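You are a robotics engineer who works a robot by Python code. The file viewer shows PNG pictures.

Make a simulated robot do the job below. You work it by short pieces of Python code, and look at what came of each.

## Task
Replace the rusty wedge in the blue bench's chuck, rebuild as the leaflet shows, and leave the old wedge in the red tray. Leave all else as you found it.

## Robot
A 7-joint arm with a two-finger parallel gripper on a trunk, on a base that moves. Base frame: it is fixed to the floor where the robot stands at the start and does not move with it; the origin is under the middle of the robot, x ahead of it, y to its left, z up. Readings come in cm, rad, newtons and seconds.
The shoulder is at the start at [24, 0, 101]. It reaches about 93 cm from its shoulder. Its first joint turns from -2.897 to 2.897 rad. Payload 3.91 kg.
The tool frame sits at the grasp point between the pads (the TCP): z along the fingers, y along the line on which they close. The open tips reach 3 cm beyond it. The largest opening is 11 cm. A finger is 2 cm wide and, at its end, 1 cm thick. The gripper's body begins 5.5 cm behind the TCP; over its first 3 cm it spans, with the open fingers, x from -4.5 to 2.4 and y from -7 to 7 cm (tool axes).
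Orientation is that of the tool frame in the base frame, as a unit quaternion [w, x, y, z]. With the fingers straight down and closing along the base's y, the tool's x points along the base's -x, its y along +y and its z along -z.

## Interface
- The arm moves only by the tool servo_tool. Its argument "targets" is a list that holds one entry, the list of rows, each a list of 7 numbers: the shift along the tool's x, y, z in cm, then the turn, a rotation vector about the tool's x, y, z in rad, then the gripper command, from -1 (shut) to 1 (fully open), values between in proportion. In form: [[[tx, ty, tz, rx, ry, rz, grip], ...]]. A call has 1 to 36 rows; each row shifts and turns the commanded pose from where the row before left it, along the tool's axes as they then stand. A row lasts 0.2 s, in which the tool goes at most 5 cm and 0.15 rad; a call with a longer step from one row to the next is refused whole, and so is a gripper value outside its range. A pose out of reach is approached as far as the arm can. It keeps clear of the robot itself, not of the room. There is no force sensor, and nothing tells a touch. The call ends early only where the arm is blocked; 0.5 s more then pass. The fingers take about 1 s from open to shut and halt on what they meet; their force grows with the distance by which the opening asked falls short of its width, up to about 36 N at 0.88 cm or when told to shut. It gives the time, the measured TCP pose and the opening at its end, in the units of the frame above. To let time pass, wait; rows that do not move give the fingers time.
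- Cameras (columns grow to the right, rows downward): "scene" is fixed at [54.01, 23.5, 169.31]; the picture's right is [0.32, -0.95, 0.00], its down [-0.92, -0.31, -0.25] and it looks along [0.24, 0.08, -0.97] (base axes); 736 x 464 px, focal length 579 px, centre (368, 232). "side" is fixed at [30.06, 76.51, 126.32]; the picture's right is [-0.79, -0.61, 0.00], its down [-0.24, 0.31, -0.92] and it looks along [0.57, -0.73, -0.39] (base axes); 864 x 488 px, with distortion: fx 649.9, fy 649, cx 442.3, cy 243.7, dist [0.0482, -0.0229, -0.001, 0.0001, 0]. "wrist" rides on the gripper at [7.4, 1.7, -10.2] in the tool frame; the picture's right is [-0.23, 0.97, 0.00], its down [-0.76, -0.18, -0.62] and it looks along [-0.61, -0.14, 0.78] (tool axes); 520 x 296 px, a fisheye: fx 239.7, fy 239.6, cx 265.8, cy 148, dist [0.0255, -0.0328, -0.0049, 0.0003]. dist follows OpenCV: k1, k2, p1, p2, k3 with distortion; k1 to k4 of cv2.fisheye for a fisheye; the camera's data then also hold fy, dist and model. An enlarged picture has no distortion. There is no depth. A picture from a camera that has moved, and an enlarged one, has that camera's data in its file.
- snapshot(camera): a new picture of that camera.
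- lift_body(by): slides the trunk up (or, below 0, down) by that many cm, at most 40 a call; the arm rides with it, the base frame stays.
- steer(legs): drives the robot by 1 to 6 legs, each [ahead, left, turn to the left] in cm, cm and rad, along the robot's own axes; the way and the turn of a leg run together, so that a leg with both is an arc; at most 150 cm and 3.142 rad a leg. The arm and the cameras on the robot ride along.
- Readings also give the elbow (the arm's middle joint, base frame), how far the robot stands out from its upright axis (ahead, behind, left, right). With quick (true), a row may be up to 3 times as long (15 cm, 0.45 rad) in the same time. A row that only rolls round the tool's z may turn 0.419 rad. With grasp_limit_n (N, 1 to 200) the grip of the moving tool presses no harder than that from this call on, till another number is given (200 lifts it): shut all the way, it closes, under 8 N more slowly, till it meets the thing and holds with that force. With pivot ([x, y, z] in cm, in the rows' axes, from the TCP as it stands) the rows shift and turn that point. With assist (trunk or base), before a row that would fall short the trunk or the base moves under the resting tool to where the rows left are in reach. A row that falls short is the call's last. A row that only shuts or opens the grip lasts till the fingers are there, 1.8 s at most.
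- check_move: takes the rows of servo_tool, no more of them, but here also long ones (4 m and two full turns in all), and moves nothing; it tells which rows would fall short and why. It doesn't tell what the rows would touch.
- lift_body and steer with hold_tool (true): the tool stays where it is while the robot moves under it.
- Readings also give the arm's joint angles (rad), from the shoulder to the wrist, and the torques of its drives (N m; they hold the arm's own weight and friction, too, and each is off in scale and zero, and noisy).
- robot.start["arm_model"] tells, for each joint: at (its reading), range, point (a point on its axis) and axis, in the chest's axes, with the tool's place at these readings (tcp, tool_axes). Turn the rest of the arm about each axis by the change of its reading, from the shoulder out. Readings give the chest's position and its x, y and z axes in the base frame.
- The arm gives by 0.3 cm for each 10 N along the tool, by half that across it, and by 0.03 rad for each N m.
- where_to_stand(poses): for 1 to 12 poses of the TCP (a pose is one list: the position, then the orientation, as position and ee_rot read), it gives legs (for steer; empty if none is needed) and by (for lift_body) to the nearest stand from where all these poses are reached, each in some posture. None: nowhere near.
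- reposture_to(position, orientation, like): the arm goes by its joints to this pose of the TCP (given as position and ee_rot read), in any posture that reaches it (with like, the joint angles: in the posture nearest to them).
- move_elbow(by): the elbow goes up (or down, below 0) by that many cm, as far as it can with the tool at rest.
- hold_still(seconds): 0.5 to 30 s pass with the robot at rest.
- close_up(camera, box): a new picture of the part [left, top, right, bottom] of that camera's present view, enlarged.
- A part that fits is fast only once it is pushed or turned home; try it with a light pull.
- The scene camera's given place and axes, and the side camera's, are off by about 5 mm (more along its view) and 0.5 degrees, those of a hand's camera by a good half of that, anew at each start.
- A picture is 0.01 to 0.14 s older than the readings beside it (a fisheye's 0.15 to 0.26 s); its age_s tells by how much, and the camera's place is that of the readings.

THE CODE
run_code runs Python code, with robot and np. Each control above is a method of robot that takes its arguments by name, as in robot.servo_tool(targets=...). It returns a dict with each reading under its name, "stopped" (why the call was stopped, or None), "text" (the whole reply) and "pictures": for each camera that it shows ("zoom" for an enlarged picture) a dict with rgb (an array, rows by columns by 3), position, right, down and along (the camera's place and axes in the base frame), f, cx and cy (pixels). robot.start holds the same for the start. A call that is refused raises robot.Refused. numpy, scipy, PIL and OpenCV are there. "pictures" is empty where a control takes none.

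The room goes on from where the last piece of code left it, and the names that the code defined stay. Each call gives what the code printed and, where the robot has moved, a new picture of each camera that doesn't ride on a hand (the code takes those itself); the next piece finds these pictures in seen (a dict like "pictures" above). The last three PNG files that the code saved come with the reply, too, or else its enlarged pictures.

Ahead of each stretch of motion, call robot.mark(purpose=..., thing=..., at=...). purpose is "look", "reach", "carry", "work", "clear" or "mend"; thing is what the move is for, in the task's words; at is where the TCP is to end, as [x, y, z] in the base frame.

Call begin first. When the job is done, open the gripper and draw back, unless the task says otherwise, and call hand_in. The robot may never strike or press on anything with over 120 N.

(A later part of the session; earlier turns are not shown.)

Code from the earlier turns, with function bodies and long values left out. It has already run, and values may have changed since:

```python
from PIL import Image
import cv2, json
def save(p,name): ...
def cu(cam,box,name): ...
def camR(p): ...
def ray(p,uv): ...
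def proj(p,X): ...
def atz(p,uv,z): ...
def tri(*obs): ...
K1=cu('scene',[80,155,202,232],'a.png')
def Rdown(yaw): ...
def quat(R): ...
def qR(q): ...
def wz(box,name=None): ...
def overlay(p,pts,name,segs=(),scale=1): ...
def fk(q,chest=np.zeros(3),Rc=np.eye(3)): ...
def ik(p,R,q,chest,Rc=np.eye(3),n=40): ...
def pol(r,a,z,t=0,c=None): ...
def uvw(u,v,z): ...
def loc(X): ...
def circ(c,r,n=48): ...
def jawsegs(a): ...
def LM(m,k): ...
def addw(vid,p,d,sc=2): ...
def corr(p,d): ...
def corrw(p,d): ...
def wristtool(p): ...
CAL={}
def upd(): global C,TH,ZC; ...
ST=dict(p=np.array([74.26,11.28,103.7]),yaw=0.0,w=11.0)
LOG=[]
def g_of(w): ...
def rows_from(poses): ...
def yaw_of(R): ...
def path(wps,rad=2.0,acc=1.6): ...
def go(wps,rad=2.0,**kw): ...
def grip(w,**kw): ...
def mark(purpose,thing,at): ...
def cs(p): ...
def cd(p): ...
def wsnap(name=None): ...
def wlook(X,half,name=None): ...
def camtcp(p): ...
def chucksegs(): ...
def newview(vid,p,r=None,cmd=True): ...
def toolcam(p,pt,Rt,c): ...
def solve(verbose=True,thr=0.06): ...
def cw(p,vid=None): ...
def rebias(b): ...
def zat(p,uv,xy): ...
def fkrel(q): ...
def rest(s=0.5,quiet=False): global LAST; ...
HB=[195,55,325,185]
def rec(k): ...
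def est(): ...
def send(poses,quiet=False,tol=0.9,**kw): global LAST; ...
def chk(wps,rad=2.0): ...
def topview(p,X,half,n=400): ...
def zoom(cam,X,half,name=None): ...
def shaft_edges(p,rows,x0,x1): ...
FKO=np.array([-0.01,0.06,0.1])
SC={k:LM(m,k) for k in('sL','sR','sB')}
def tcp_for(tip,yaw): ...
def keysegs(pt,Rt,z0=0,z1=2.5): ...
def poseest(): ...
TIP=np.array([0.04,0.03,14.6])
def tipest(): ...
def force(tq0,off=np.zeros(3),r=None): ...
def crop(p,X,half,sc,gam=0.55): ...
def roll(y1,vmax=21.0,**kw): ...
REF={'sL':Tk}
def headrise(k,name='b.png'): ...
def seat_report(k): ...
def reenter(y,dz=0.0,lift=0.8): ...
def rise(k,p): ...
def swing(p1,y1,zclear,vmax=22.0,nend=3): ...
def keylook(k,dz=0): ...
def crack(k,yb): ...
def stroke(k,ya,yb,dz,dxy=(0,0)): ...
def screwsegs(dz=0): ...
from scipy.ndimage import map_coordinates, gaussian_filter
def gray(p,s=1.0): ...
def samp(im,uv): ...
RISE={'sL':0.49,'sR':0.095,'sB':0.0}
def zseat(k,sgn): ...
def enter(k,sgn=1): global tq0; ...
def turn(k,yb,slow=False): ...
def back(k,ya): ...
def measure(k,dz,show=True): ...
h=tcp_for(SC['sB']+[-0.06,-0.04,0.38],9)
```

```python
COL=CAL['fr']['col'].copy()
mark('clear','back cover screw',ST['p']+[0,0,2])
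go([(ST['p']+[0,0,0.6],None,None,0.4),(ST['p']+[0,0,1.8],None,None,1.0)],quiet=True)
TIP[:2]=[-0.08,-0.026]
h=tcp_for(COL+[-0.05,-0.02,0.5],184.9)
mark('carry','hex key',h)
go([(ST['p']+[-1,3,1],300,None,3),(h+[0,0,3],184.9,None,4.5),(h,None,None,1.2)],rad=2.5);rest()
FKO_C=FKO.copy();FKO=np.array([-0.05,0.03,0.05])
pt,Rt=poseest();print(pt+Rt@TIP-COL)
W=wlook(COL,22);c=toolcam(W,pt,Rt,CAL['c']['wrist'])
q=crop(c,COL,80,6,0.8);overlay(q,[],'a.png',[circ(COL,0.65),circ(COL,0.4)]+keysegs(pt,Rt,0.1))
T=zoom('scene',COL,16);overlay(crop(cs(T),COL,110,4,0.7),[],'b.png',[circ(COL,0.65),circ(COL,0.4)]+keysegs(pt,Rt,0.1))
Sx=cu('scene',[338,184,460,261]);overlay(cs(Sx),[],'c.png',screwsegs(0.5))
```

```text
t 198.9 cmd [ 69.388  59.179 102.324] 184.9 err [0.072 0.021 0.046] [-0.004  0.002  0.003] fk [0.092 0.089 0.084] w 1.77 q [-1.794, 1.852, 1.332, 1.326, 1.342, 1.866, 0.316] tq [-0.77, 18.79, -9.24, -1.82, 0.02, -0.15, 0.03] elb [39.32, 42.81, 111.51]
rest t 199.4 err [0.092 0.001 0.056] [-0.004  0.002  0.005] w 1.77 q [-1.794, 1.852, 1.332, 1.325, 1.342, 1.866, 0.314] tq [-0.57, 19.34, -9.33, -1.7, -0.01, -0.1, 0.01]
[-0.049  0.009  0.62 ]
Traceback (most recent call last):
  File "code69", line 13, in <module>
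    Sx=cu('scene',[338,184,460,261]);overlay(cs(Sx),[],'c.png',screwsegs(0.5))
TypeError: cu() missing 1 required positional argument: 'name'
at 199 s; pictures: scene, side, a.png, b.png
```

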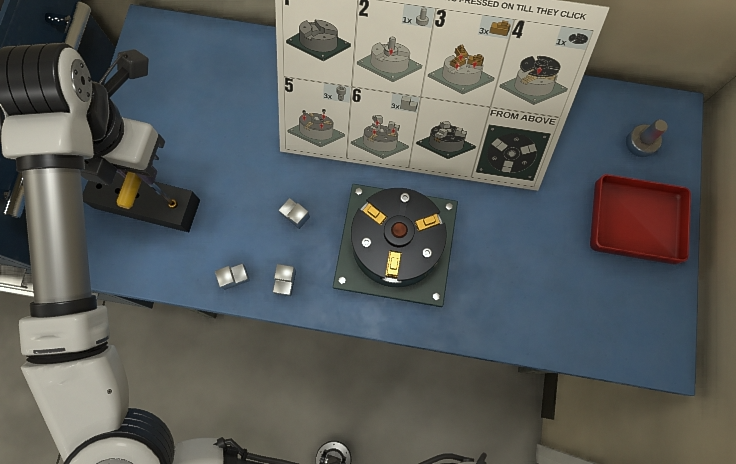

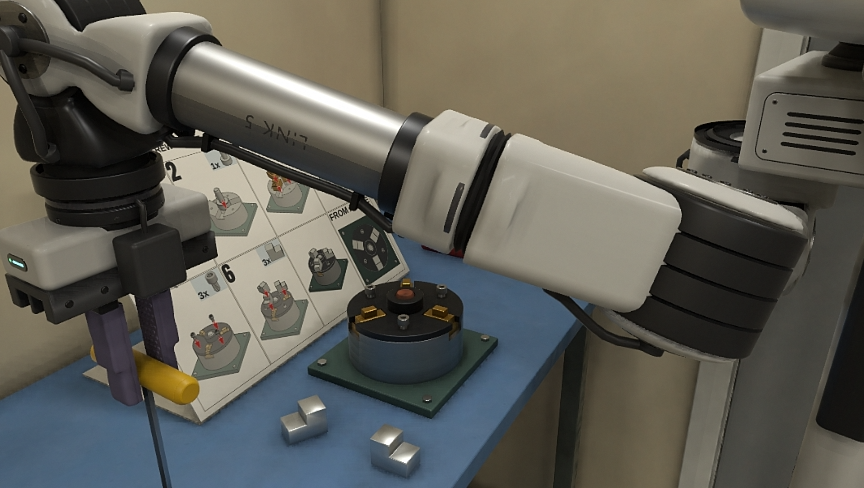

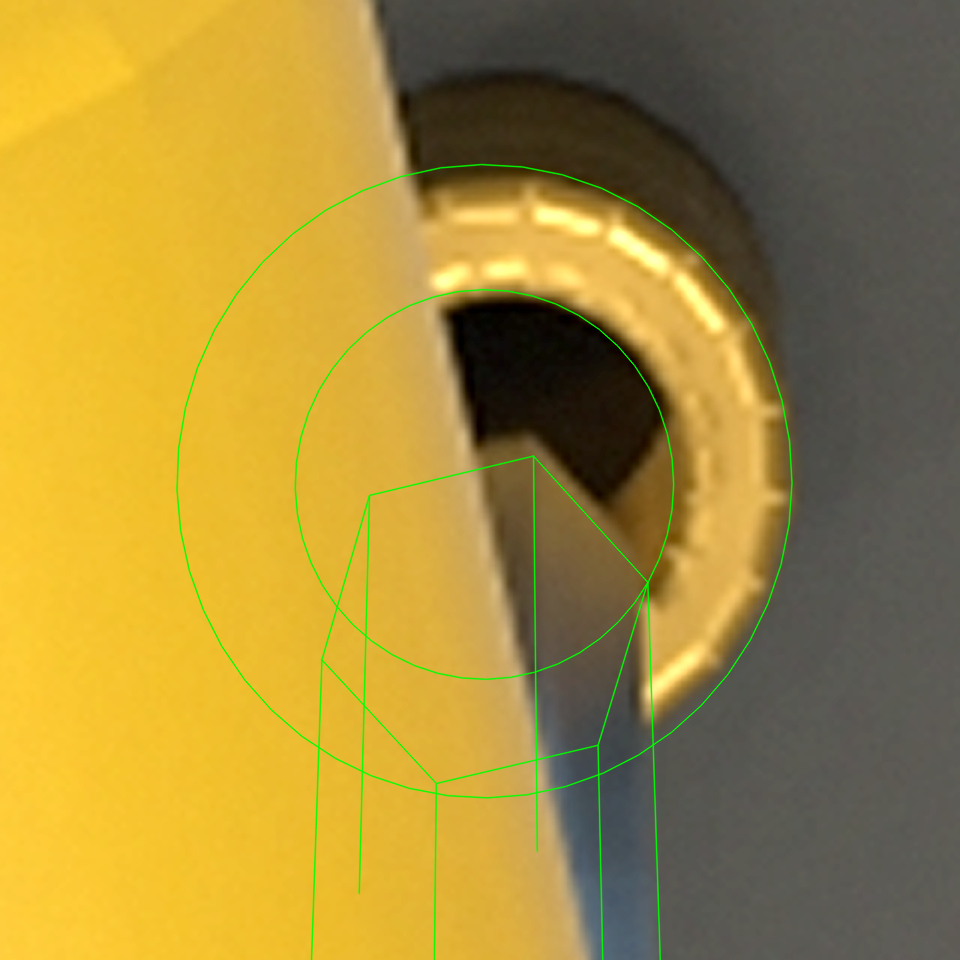

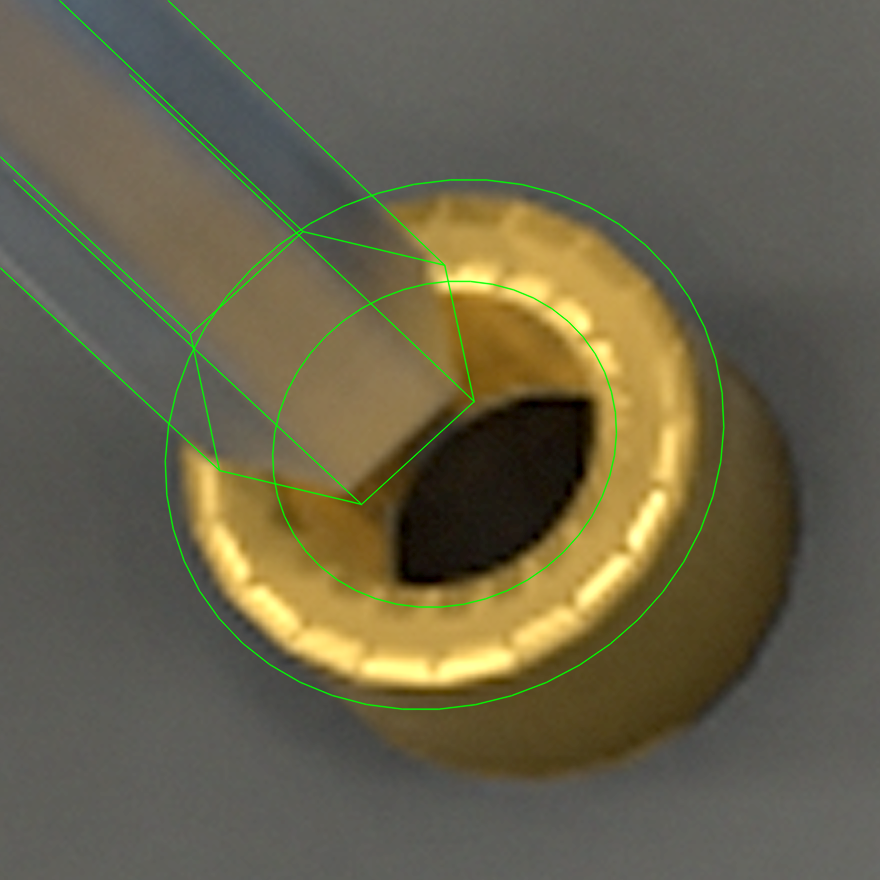

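```python
tq0=np.mean([l[7] for l in LOG[-2:]],0)
p=ST['p']+[0.025,-0.05,0];y=ST['yaw']
send([(p-[0,0,a],y,0) for a in(0.1,0.4,0.75,1.1)])
F=force(tq0,TIP);print(F,tipest()-COL)
if F[2]<5:
    go([(np.r_[p[:2],97.5],None,None,1.2),(np.r_[p[:2],97.03],None,None,0.4)]);print(force(tq0,TIP),tipest()-COL)
G=cu('side',[80,380,230,488],'b.png')
Sx=cu('scene',[338,184,460,261],'c.png');overlay(cs(Sx),[],'c.png',screwsegs(0.5))
```

```text
t 200.6 cmd [ 69.413  59.129 101.224] 184.9 err [0.007 0.031 0.086] [-0.004 -0.     0.005] fk [0.049 0.059 0.124] w 1.77 q [-1.803, 1.838, 1.339, 1.349, 1.349, 1.848, 0.305] tq [-0.28, 19.15, -9.19, -1.8, 0.06, 0.0, 0.02] elb [39.18, 42.9, 111.13]
[ 0.368 -0.004 -0.089  0.002] [ 0.004 -0.072 -0.507]
t 202.0 cmd [69.413 59.129 97.03 ] 184.9 err [-0.033  0.111  0.08 ] [-0.004 -0.002  0.001] fk [-0.013  0.143 -0.024] w 1.77 q [-1.836, 1.829, 1.435, 1.415, 1.33, 1.738, 0.297] tq [-1.28, 18.17, -9.01, -2.33, 0.12, 0.31, 0.06] elb [37.87, 43.1, 110.54]
[1.278 0.121 0.539 0.036] [-0.015  0.015 -4.716]
at 202 s; pictures: scene, side, b.png, c.png
```

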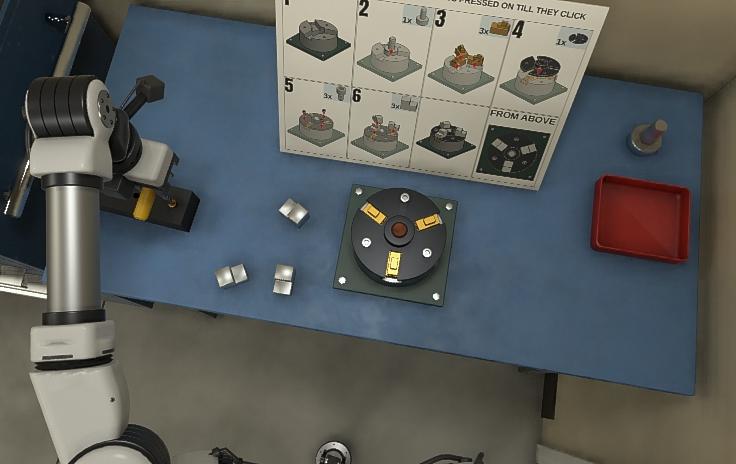

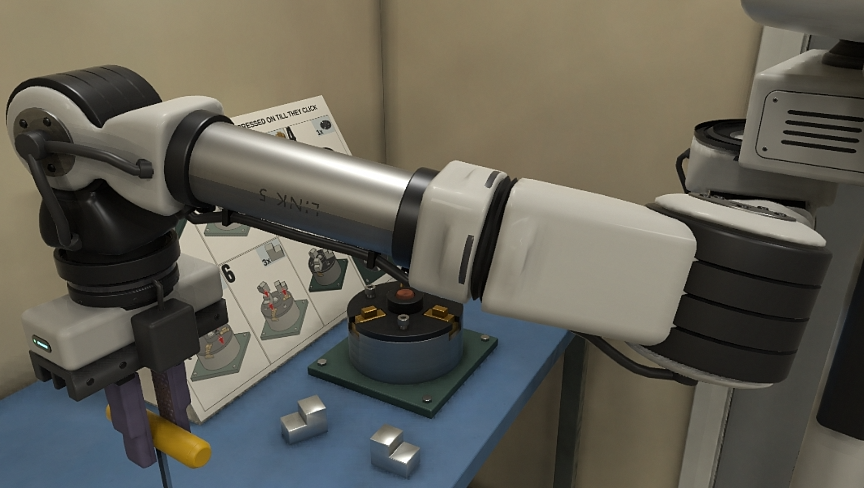

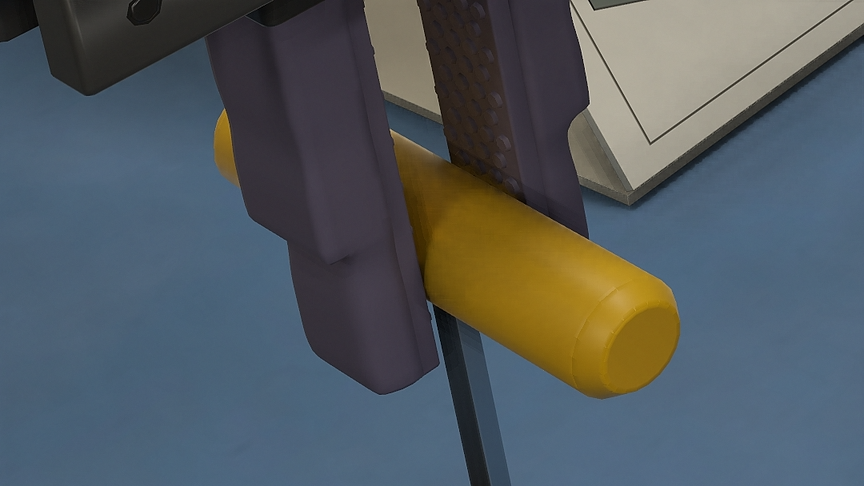

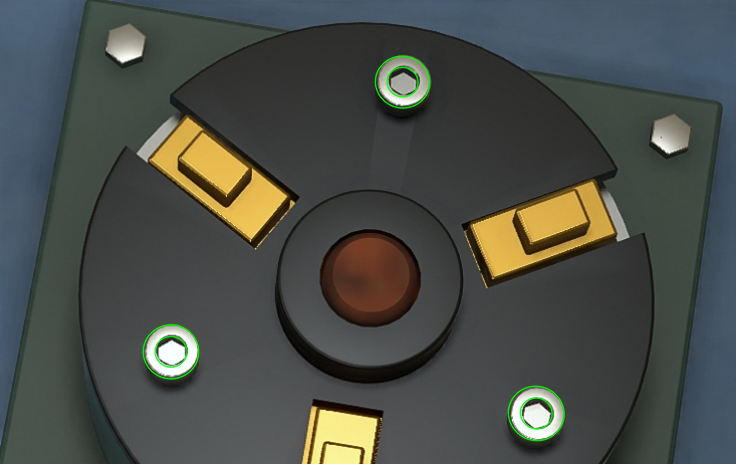

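```python
rec('key2')
k=cs(K1);HZ=86.41
HOL=[CAL['fr']['h1'].copy()];h0=atz(k,(340,243),HZ)
for uv in[(228,215),(116,186)]: HOL.append(atz(k,uv,HZ)-h0+HOL[0])
print(HOL)
mark('clear','hex key',ST['p']+[0,0,5])
grip(3.4)
SG={k_:np.r_[SC[k_][:2],ZC+0.53+3] for k_ in SC}
h=SG['sL']+[-0.04,-0.03,2.0]
wps=[(ST['p']+[0,0,5],None,None,2.0),(np.r_[ST['p'][:2]+[0.5,-8],102],160,None,4.5),(h+[0,0,3],94.9,2.6,4.5),(h,None,None,1.5)]
chk(wps+[(h+[0,0,7],None,None,4),(HOL[2]+[0,0,15],None,None,4),(HOL[2]+[0,0,3],None,None,4)])
mark('reach','left cover screw',SG['sL'])
go(wps,rad=2.0);rest();FKO=FKO_C.copy()
def look(X,half,segs,name='a.png',sc=2):
    pt,Rt=poseest();W=wlook(X,half);c=toolcam(W,pt,Rt,CAL['c']['wrist']);overlay(c,[],name,segs,sc);return c,pt,Rt
c,pt,Rt=look(SC['sL'],40,screwsegs(0.5));print(pt-SG['sL'])
```

```text
[array([68.91 , 65.209, 86.412]), array([68.677, 68.187, 86.412]), array([68.468, 71.188, 86.412])]
t 202.6 cmd [69.413 59.129 97.03 ] 184.9 err [-0.133  0.181  0.1  ] [-0.004 -0.004  0.003] fk [-0.19   0.179 -0.124] w 3.36 q [-1.84, 1.827, 1.435, 1.417, 1.33, 1.738, 0.295] tq [-0.43, 19.09, -9.36, -2.1, 0.02, 0.0, 0.06] elb [37.8, 42.84, 110.78]
33 every row is in reach
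t 206.6 cmd [72.185 29.49  95.048] 94.9 err [0.215 0.07  0.102] [-0.001 -0.001  0.002] fk [ 0.017 -0.007  0.146] w 2.59 q [-1.785, 1.78, 1.232, 2.217, 1.197, 1.705, 0.993] tq [-0.81, 12.7, -8.49, -2.99, -0.02, -0.11, 0.01] elb [39.47, 43.5, 109.53]
rest t 207.1 err [0.215 0.08  0.112] [-0.001 -0.001  0.002] w 2.59 q [-1.785, 1.782, 1.232, 2.217, 1.197, 1.705, 0.993] tq [-0.7, 12.91, -8.41, -2.96, -0.01, -0.1, 0.02]
[0.023 0.017 2.191]
at 207 s; pictures: scene, side, a.png
```

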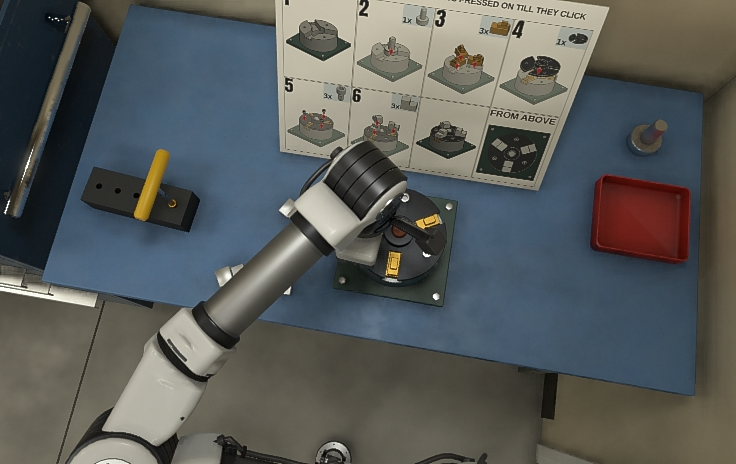

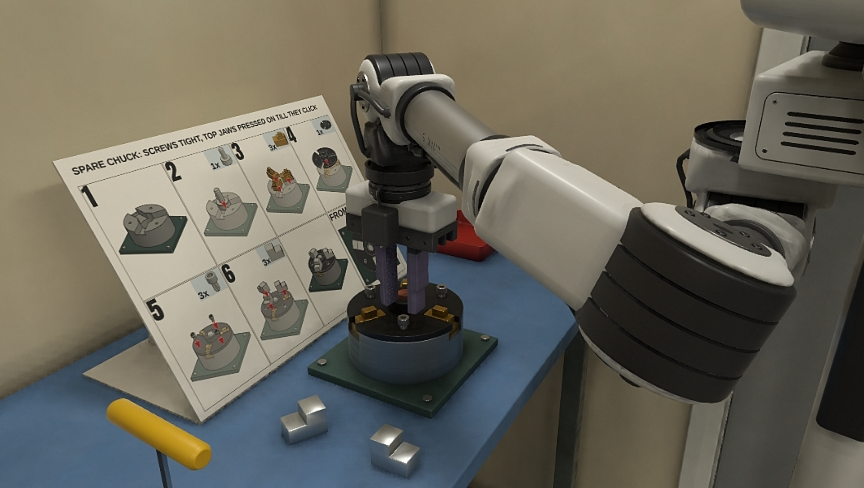

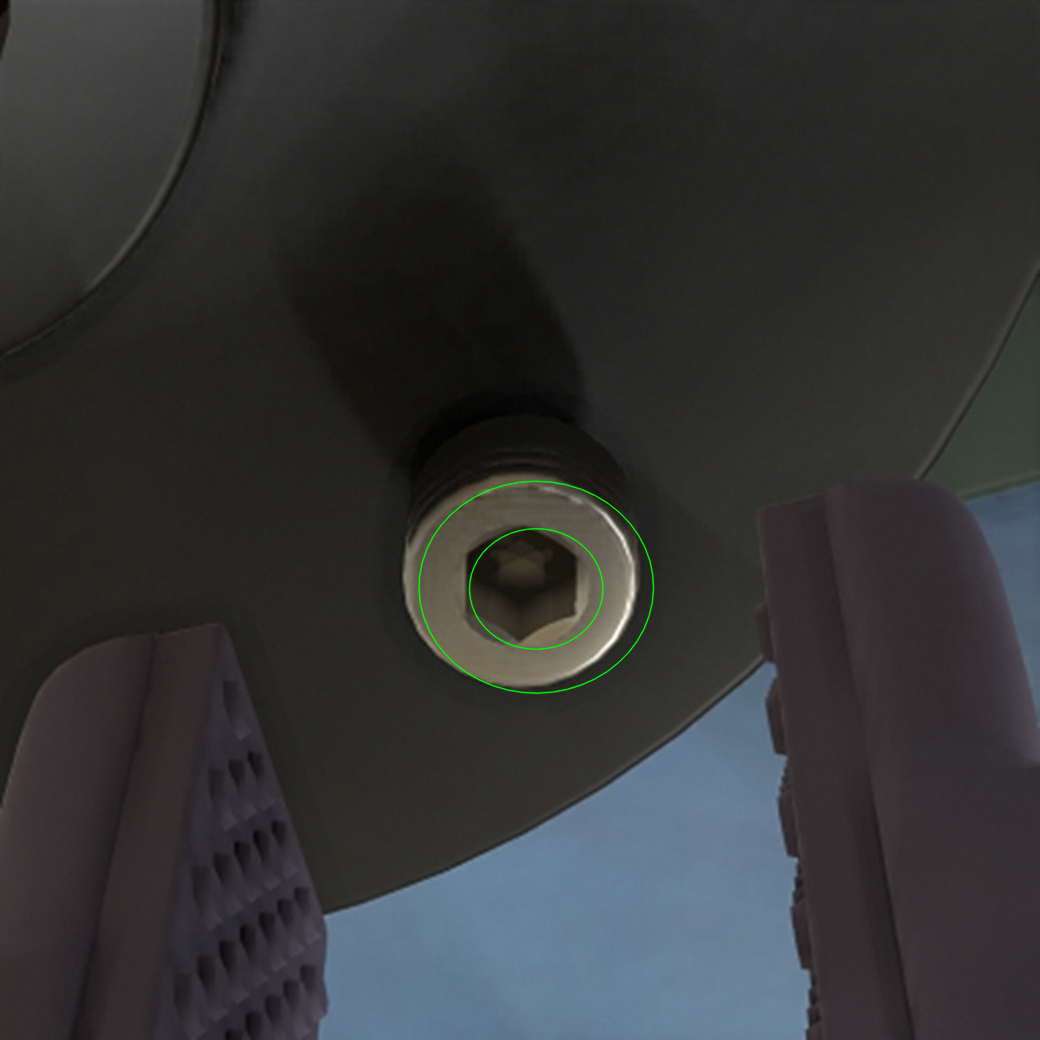

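```python
def fitcirc(c,X,r,sign=1,rng=0.4,a0=0,a1=360,dr=0.025,yaw=None):
    im=np.log(gray(c,0.8)+12);an=np.radians(np.arange(a0,a1,3));Rt=Rdown(np.radians(ST['yaw'] if yaw is None else yaw))
    dirs=np.array([Rt@np.array([np.cos(a),np.sin(a),0]) for a in an]);X=np.array(X,float)
    for rg,stp in((rng,0.02),(0.03,0.005)):
        g=np.arange(-rg,rg+1e-6,stp);ui=proj(c,X+dirs*(r-dr));uo=proj(c,X+dirs*(r+dr));u0=proj(c,X)[0]
        Jx=(proj(c,X+[.1,0,0])[0]-u0)*10;Jy=(proj(c,X+[0,.1,0])[0]-u0)*10
        sh=g[:,None,None,None]*Jx+g[None,:,None,None]*Jy;d=samp(im,ui+sh)-samp(im,uo+sh)
        d=np.clip(np.abs(d) if sign==0 else sign*d,-0.3,0.7).mean(-1);i,j=np.unravel_index(d.argmax(),d.shape);X=X+[g[i],g[j],0]
    return X,d.max()
X,s=fitcirc(c,SC['sL']+[0,0,0.5],0.635);d=(X-pt)*[1,1,0];print(X,s,d)
tq0=np.mean([l[7] for l in LOG[-2:]],0)
p=np.r_[ST['p'][:2]+d[:2],SG['sL'][2]-0.1]
go([(p+[0,0,1],None,2.3,1.0),(p,None,2.1,0.8)],quiet=True)
grip(0);print(force(tq0,np.array([0,0,3.])))
rec('sL_seat');A1=wz(HB)
mark('carry','left cover screw',HOL[2]+[0,0,3.1])
go([(p+[0,0,0.8],None,None,0.4),(p+[0,0,2.5],None,None,1.2)]);print(force(tq0,np.array([0,0,3.])))
A2=wz(HB);Image.fromarray(np.hstack([A1['rgb'],A2['rgb']]).astype(np.uint8)).save('a.png')
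T=zoom('side',SC['sL']+[0,0,1.2],35,'b.png')
```

```text
[72.31  29.465 90.7  ] 0.677542037627534 [ 0.062 -0.072 -0.   ]
t 208.8 cmd [72.247 29.417 92.948] 94.9 err [ 0.083 -0.007  0.112] [0.001 0.004 0.004] fk [0.112 0.051 0.157] w 1.21 q [-1.782, 1.758, 1.281, 2.239, 1.243, 1.679, 0.983] tq [0.21, 13.07, -8.94, -3.47, 0.3, -0.74, 0.05] elb [39.55, 43.6, 108.42]
[-3.033  0.115 -0.369  0.036]
t 210.1 cmd [72.247 29.417 95.448] 94.9 err [ 0.143  0.133 -0.068] [-0.001  0.001  0.004] fk [0.078 0.149 0.038] w 1.18 q [-1.782, 1.784, 1.229, 2.21, 1.192, 1.709, 0.993] tq [-0.4, 12.51, -8.49, -2.72, 0.03, -0.13, -0.01] elb [39.57, 43.58, 109.72]
[-0.184 -0.067  0.649 -0.021]
at 210 s; pictures: scene, side, a.png, b.png
```

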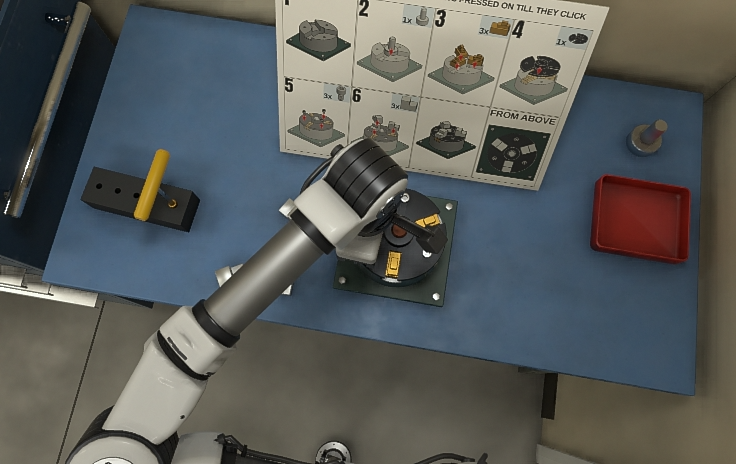

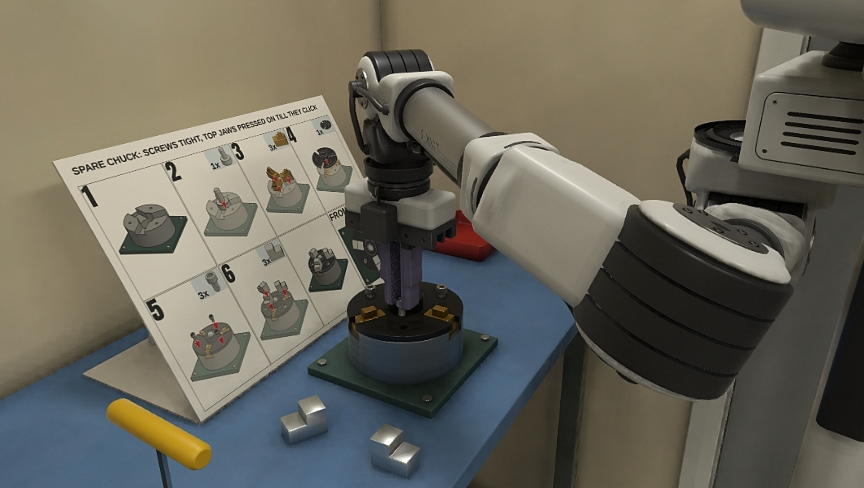

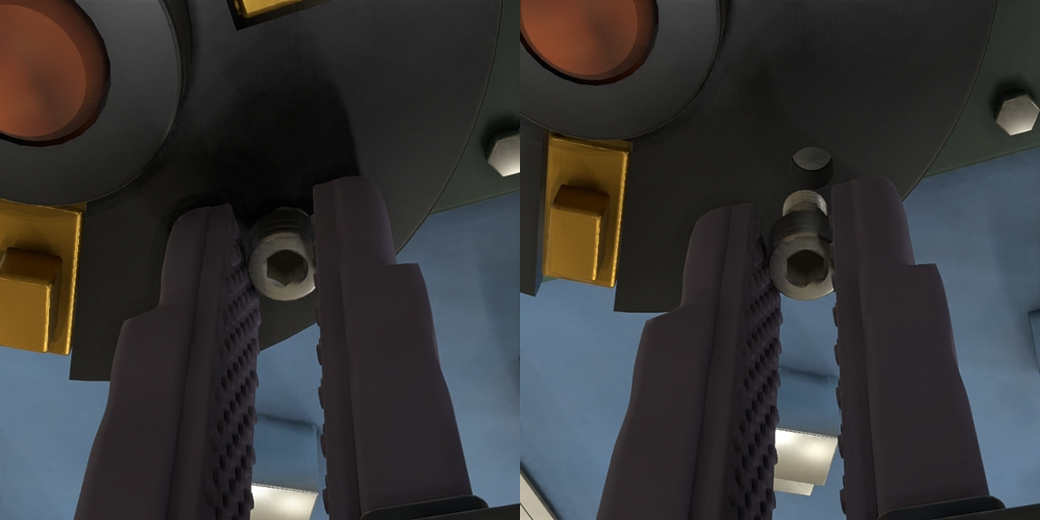

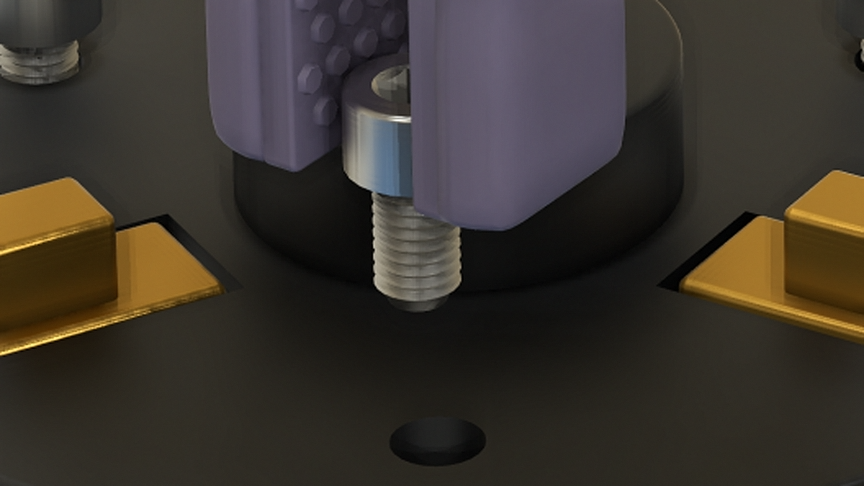

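```python
def toolcam0(p): return toolcam(p,np.zeros(3),np.eye(3),CAL['c']['wrist'])
def inhand_screw(name=None):
    W=wz([240,85,296,141]);c=toolcam0(W);im=np.log(gray(c,0.8)+12)
    # head top, assumed 2.35 below the TCP
    an=np.radians(np.r_[np.arange(-60,60,4),np.arange(130,230,4)]);dirs=np.c_[np.cos(an),np.sin(an),0*an];best=(-9,None)
    for x in np.arange(-0.4,0.4,0.01):
        for y in np.arange(-0.06,0.061,0.02):
            X=np.array([x,y,2.35]);v=np.clip(samp(im,proj(c,X+dirs*0.60))-samp(im,proj(c,X+dirs*0.66)),-1,1);v=np.abs(v).mean()
            if v>best[0]:best=(v,X)
    X=best[1]
    if name: overlay(crop(c,X+[0,0,0.8],200,2),[],name,[circ(X,0.63),circ(X,0.37),circ(X+[0,0,0.68],0.65),circ(X+[0,0,1.85],0.4)])
    return X
def to_hole(i):
    global FKO
    h=HOL[i]+[-0.03,-0.03,4.3+0.45];p=ST['p']
    go([(np.r_[p[:2]+[-0.5,4],102.5],None,None,4),(np.r_[h[:2],102.5],94.9,None,4.5),(h,None,None,2.5)],rad=3.5);rest();FKO=np.array([-0.05,0.03,0.05])
XS=inhand_screw('b.png');print(XS)
to_hole(2)
pt,Rt=poseest()
c,pt,Rt=look(HOL[2],30,[circ(H,0.45) for H in HOL]+[circ(pt+Rt@(XS+[0,0,1.85]),0.4)]);print(pt+Rt@(XS+[0,0,1.95])-HOL[2])
T=zoom('scene',HOL[2],30);overlay(cs(T),[],'c.png',[circ(H,0.45) for H in HOL]+[circ(pt+Rt@(XS+[0,0,1.85]),0.4)])
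```

```text
[-0.35  0.02  2.35]
t 214.3 cmd [68.438 71.158 91.162] 94.9 err [ 0.032 -0.108  0.118] [-0.001  0.001  0.004] fk [ 0.015 -0.015  0.027] w 1.18 q [-1.637, 1.721, 1.52, 0.878, 1.487, 1.705, 2.234] tq [-1.24, 23.13, -7.52, -0.36, 0.01, -0.15, -0.03] elb [44.76, 44.2, 106.73]
rest t 214.8 err [ 0.022 -0.118  0.148] [-0.001  0.001  0.004] w 1.18 q [-1.637, 1.723, 1.52, 0.878, 1.487, 1.705, 2.234] tq [-0.49, 23.2, -7.65, -0.82, 0.01, -0.05, 0.04]
[-0.111  0.277  0.605]
at 215 s; pictures: scene, side, b.png, a.png, c.png
```

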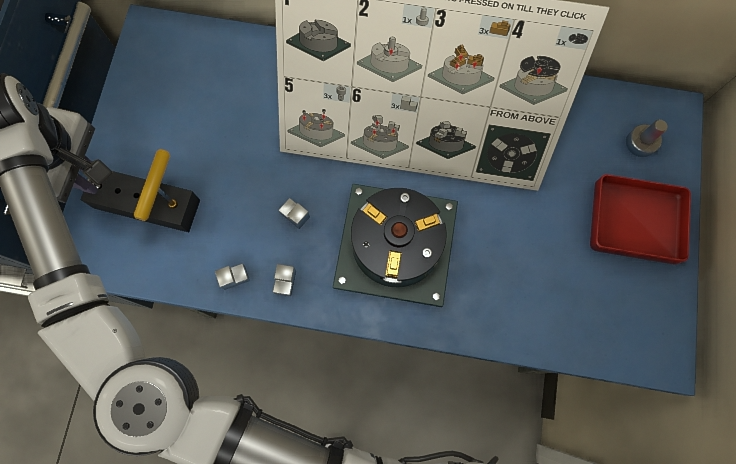

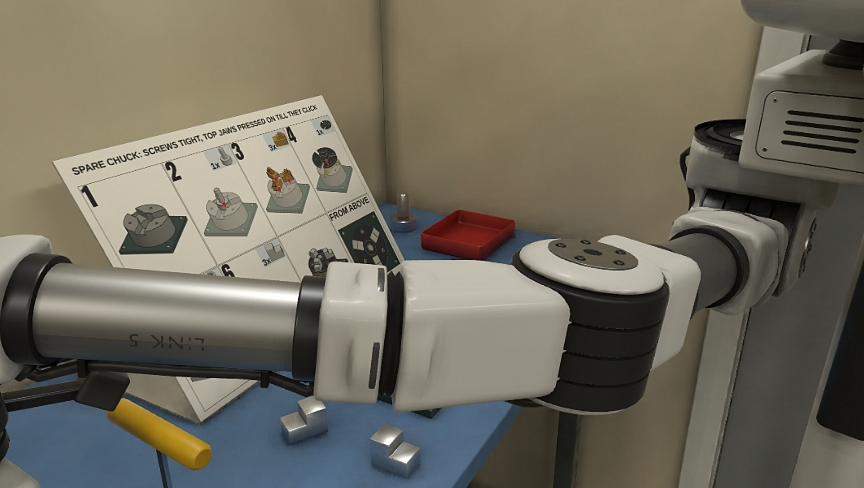

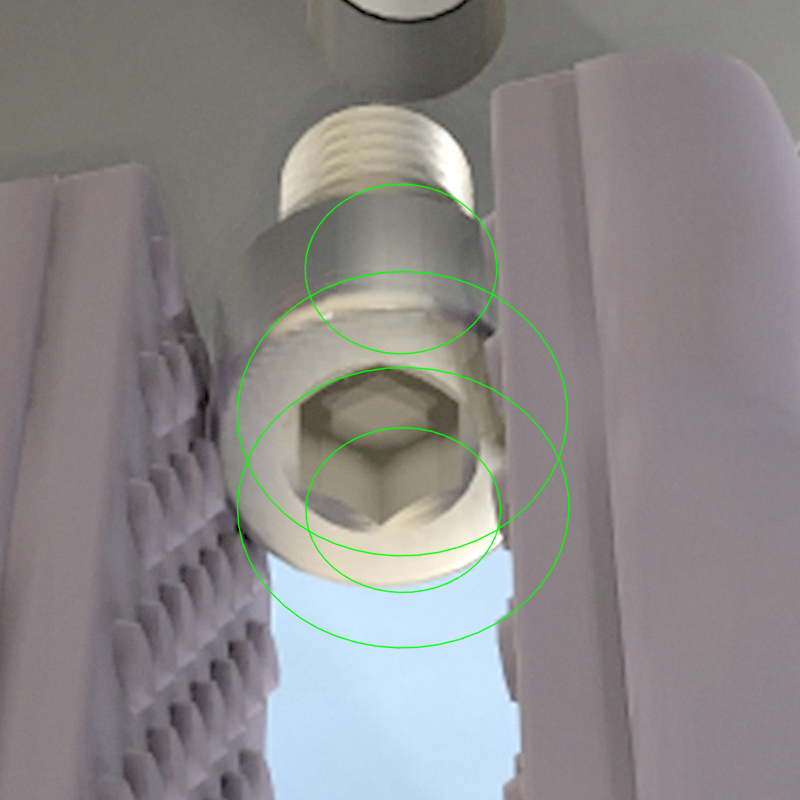

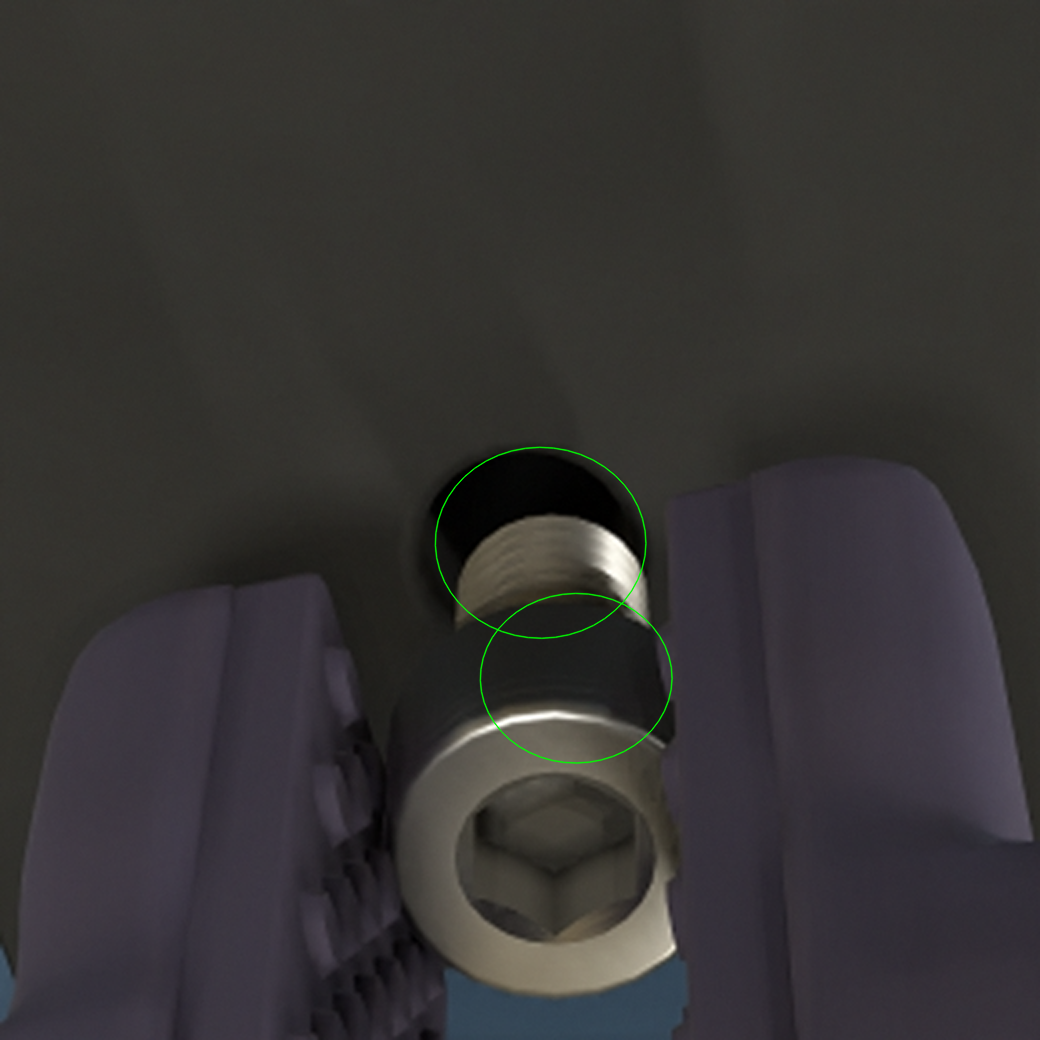

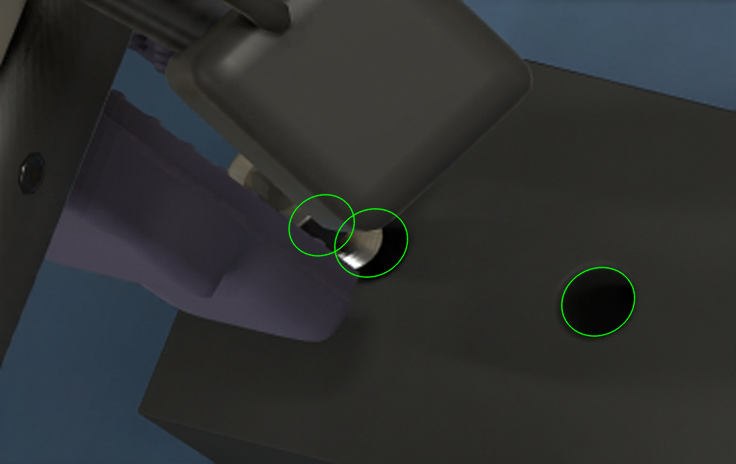

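```python
def screw_vs_hole(H,rh,name='a.png',zt=4.2):
    pt,Rt=poseest();W=wlook(pt+Rt@[0,0,zt],28);c=toolcam(W,pt,Rt,CAL['c']['wrist'])
    Xt,s1=fitcirc(c,pt+Rt@[0,0,zt],0.39,1,0.3,-55,75)
    Xh,s2=fitcirc(c,H,rh,-1,0.3,-60,80)
    overlay(crop(c,Xt,200,2),[],name,[circ(Xt,0.39),circ(Xh,rh)])
    print('in hand',Rt.T@(Xt-pt),round(s1,2),'hole shift',Xh-H,round(s2,2),'tip-hole',Xt-Xh);return Xt-Xh
e=screw_vs_hole(HOL[2],0.44)
```

```text
in hand [0.042 0.034 4.2  ] 0.7 hole shift [ 0.04  -0.005  0.   ] 0.7 tip-hole [-0.13  -0.11   0.705]
at 215 s; pictures: a.png
```

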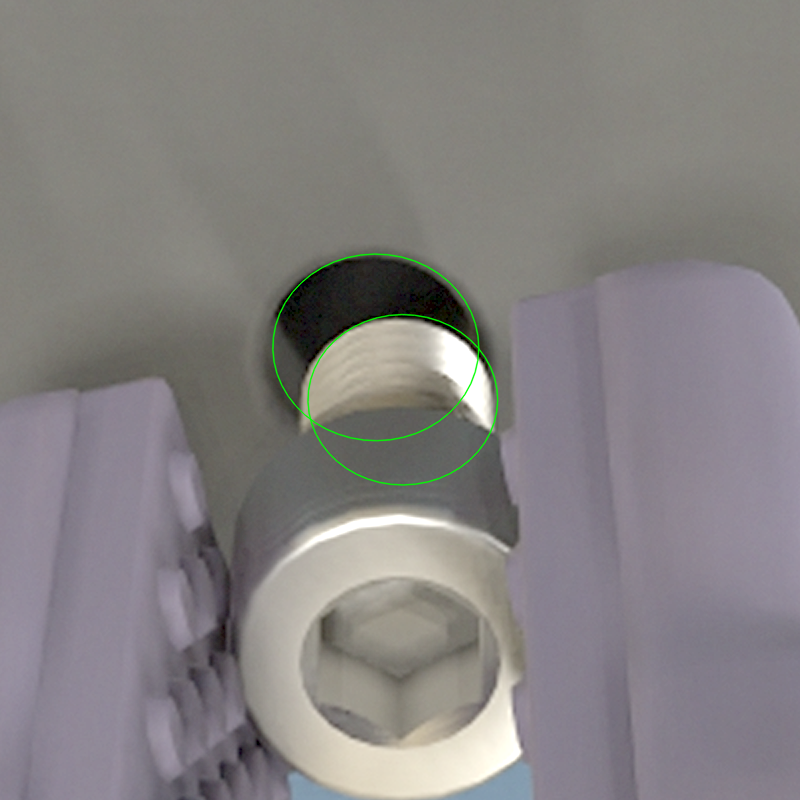

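```python
def fitcirc(c,X,r,sign=1,rng=0.4,a0=0,a1=360,dr=0.02,yaw=None,skip=None):
    im=np.log(gray(c,1.0)+12);an=np.arange(a0,a1,3.)
    if skip: an=an[~np.any([((an-a)%360)<(b-a) for a,b in skip],0)]
    an=np.radians(an);Rt=Rdown(np.radians(ST['yaw'] if yaw is None else yaw))
    dirs=np.array([Rt@np.array([np.cos(a),np.sin(a),0]) for a in an]);X=np.array(X,float)
    for rg,stp in((rng,0.015),(0.03,0.005)):
        g=np.arange(-rg,rg+1e-6,stp);ui=proj(c,X+dirs*(r-dr));uo=proj(c,X+dirs*(r+dr));u0=proj(c,X)[0]
        Jx=(proj(c,X+[.1,0,0])[0]-u0)*10;Jy=(proj(c,X+[0,.1,0])[0]-u0)*10
        sh=g[:,None,None,None]*Jx+g[None,:,None,None]*Jy;d=samp(im,ui+sh)-samp(im,uo+sh)
        d=np.abs(d) if sign==0 else sign*d;d=(np.sign(d)*np.abs(d)**0.7).mean(-1);i,j=np.unravel_index(d.argmax(),d.shape);X=X+[g[i],g[j],0]
    return X,d.max()
e=screw_vs_hole(HOL[2]-[0,0,0.05],0.44)
tq0=np.mean([l[7] for l in LOG[-2:]],0);O3=np.array([0,0,4.2])
p=ST['p']-np.r_[e[:2]*0.85,0];y=ST['yaw']
send([(p-[0,0,a],y,0) for a in(0.1,0.45,0.8,1.1)]);F=force(tq0,O3);print(F)
if F[2]<4:
    send([(p-[0,0,a],y,0) for a in(1.4,1.7)]);F=force(tq0,O3);print(F,poseest()[0]-HOL[2])
A2=wz(HB,'b.png')
```

```text
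in hand [0.034 0.008 4.2  ] 1.62 hole shift [0.07  0.025 0.   ] 1.0 tip-hole [-0.135 -0.13   0.755]
t 216.1 cmd [68.553 71.269 90.062] 94.9 err [-0.113 -0.069  0.228] [-0.001  0.001  0.004] fk [ 0.014 -0.018  0.15 ] w 1.18 q [-1.634, 1.709, 1.527, 0.876, 1.492, 1.691, 2.234] tq [-0.62, 22.64, -7.39, -0.66, 0.07, -0.16, 0.04] elb [45.08, 44.3, 106.01]
[-0.027 -0.349  0.873  0.036]
t 216.7 cmd [68.553 71.269 89.462] 94.9 err [-0.073  0.081  0.188] [-0.001  0.001  0.004] fk [-0.062  0.041  0.046] w 1.18 q [-1.637, 1.7, 1.532, 0.881, 1.496, 1.682, 2.232] tq [-1.05, 22.71, -7.53, -0.35, 0.03, -0.16, -0.01] elb [44.61, 44.24, 105.84]
[-0.129 -0.211  0.695 -0.014] [0.015 0.133 3.259]
at 217 s; pictures: scene, side, a.png, b.png
```

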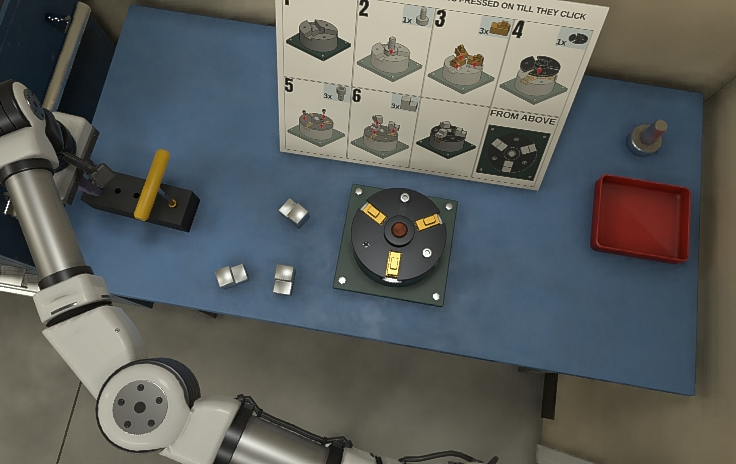

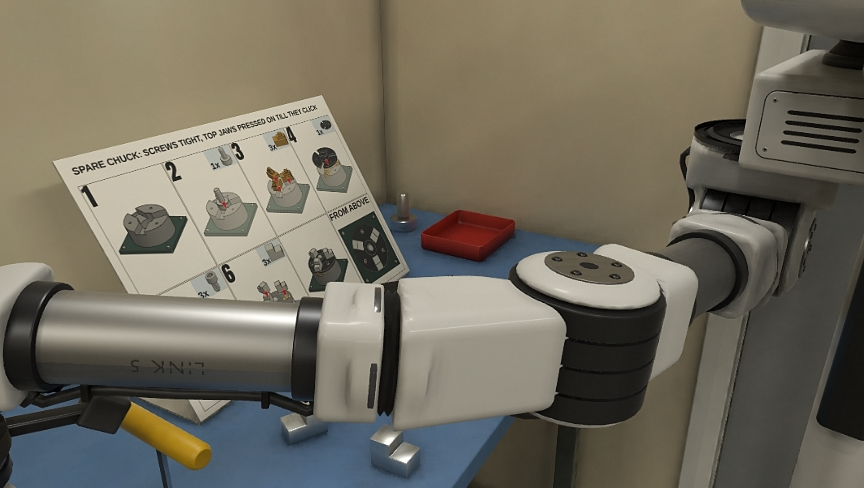

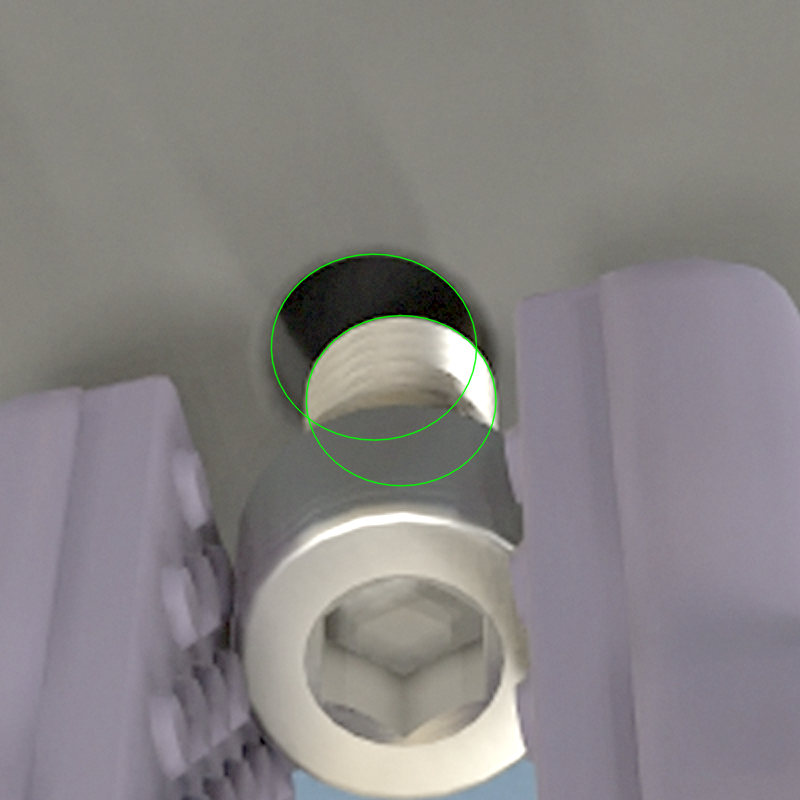

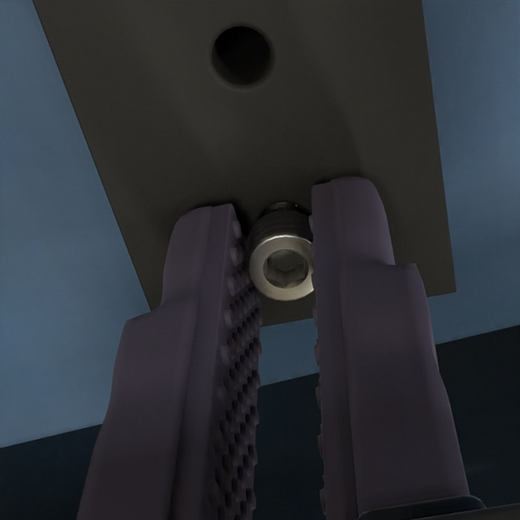

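```python
Gc=cu('side',[50,370,170,470],'b.png')
cam=wsnap()['position'];print(cam)
send([(ST['p']-[0,0,0.14],94.9,0)],quiet=True)
rec('sL_park');mark('clear','left cover screw',ST['p']+[0,0,12])
grip(2.6);A2=wz(HB,'c.png')
def from_hole_to(k):
    global FKO
    h=SG[k]+[0,-0.03,2.0];p=ST['p']
    mark('reach',{'sR':'right','sB':'back','sL':'left'}[k]+' cover screw',SG[k])
    go([(p+[0,0,2],None,None,1.2),(np.r_[p[:2],102],None,None,4),(np.r_[h[:2]+[-0.5,4],100.5],None,None,4.5),(h+[0,0,1],None,None,2.5),(h,None,None,1.2)],rad=3.0);rest();FKO=FKO_C.copy()
from_hole_to('sR')
c,pt,Rt=look(SC['sR'],40,screwsegs(0.5))
X,s=fitcirc(c,SC['sR']+[0,0,0.5],0.635);d=(X-pt)*[1,1,0];print(X,s,d)
```

```text
[67.37 63.8  99.93]
t 217.9 cmd [68.553 71.269 89.322] 94.9 err [ 0.027 -0.059  0.128] [0.001 0.001 0.004] fk [-0.008 -0.014  0.051] w 2.58 q [-1.639, 1.698, 1.532, 0.887, 1.497, 1.679, 2.231] tq [-0.67, 22.28, -7.44, -0.95, 0.02, 0.03, 0.06] elb [44.34, 44.35, 105.86]
t 222.7 cmd [73.577 20.947 95.048] 94.9 err [ 0.013 -0.067  0.272] [0.001 0.001 0.004] fk [0.055 0.005 0.37 ] w 2.58 q [-1.632, 1.883, 1.227, 2.302, 1.114, 1.606, 0.752] tq [-1.19, 11.41, -8.12, -3.95, -0.08, -0.03, 0.07] elb [44.69, 42.65, 113.33]
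rest t 223.2 err [ 0.013 -0.057  0.282] [0.001 0.001 0.004] w 2.58 q [-1.632, 1.883, 1.227, 2.302, 1.114, 1.606, 0.752] tq [-0.76, 11.49, -7.76, -3.71, 0.0, -0.11, 0.02]
[73.562 20.932 90.7  ] 0.7554915743109868 [-0.096 -0.042 -0.   ]
at 223 s; pictures: scene, side, b.png, c.png, a.png
```

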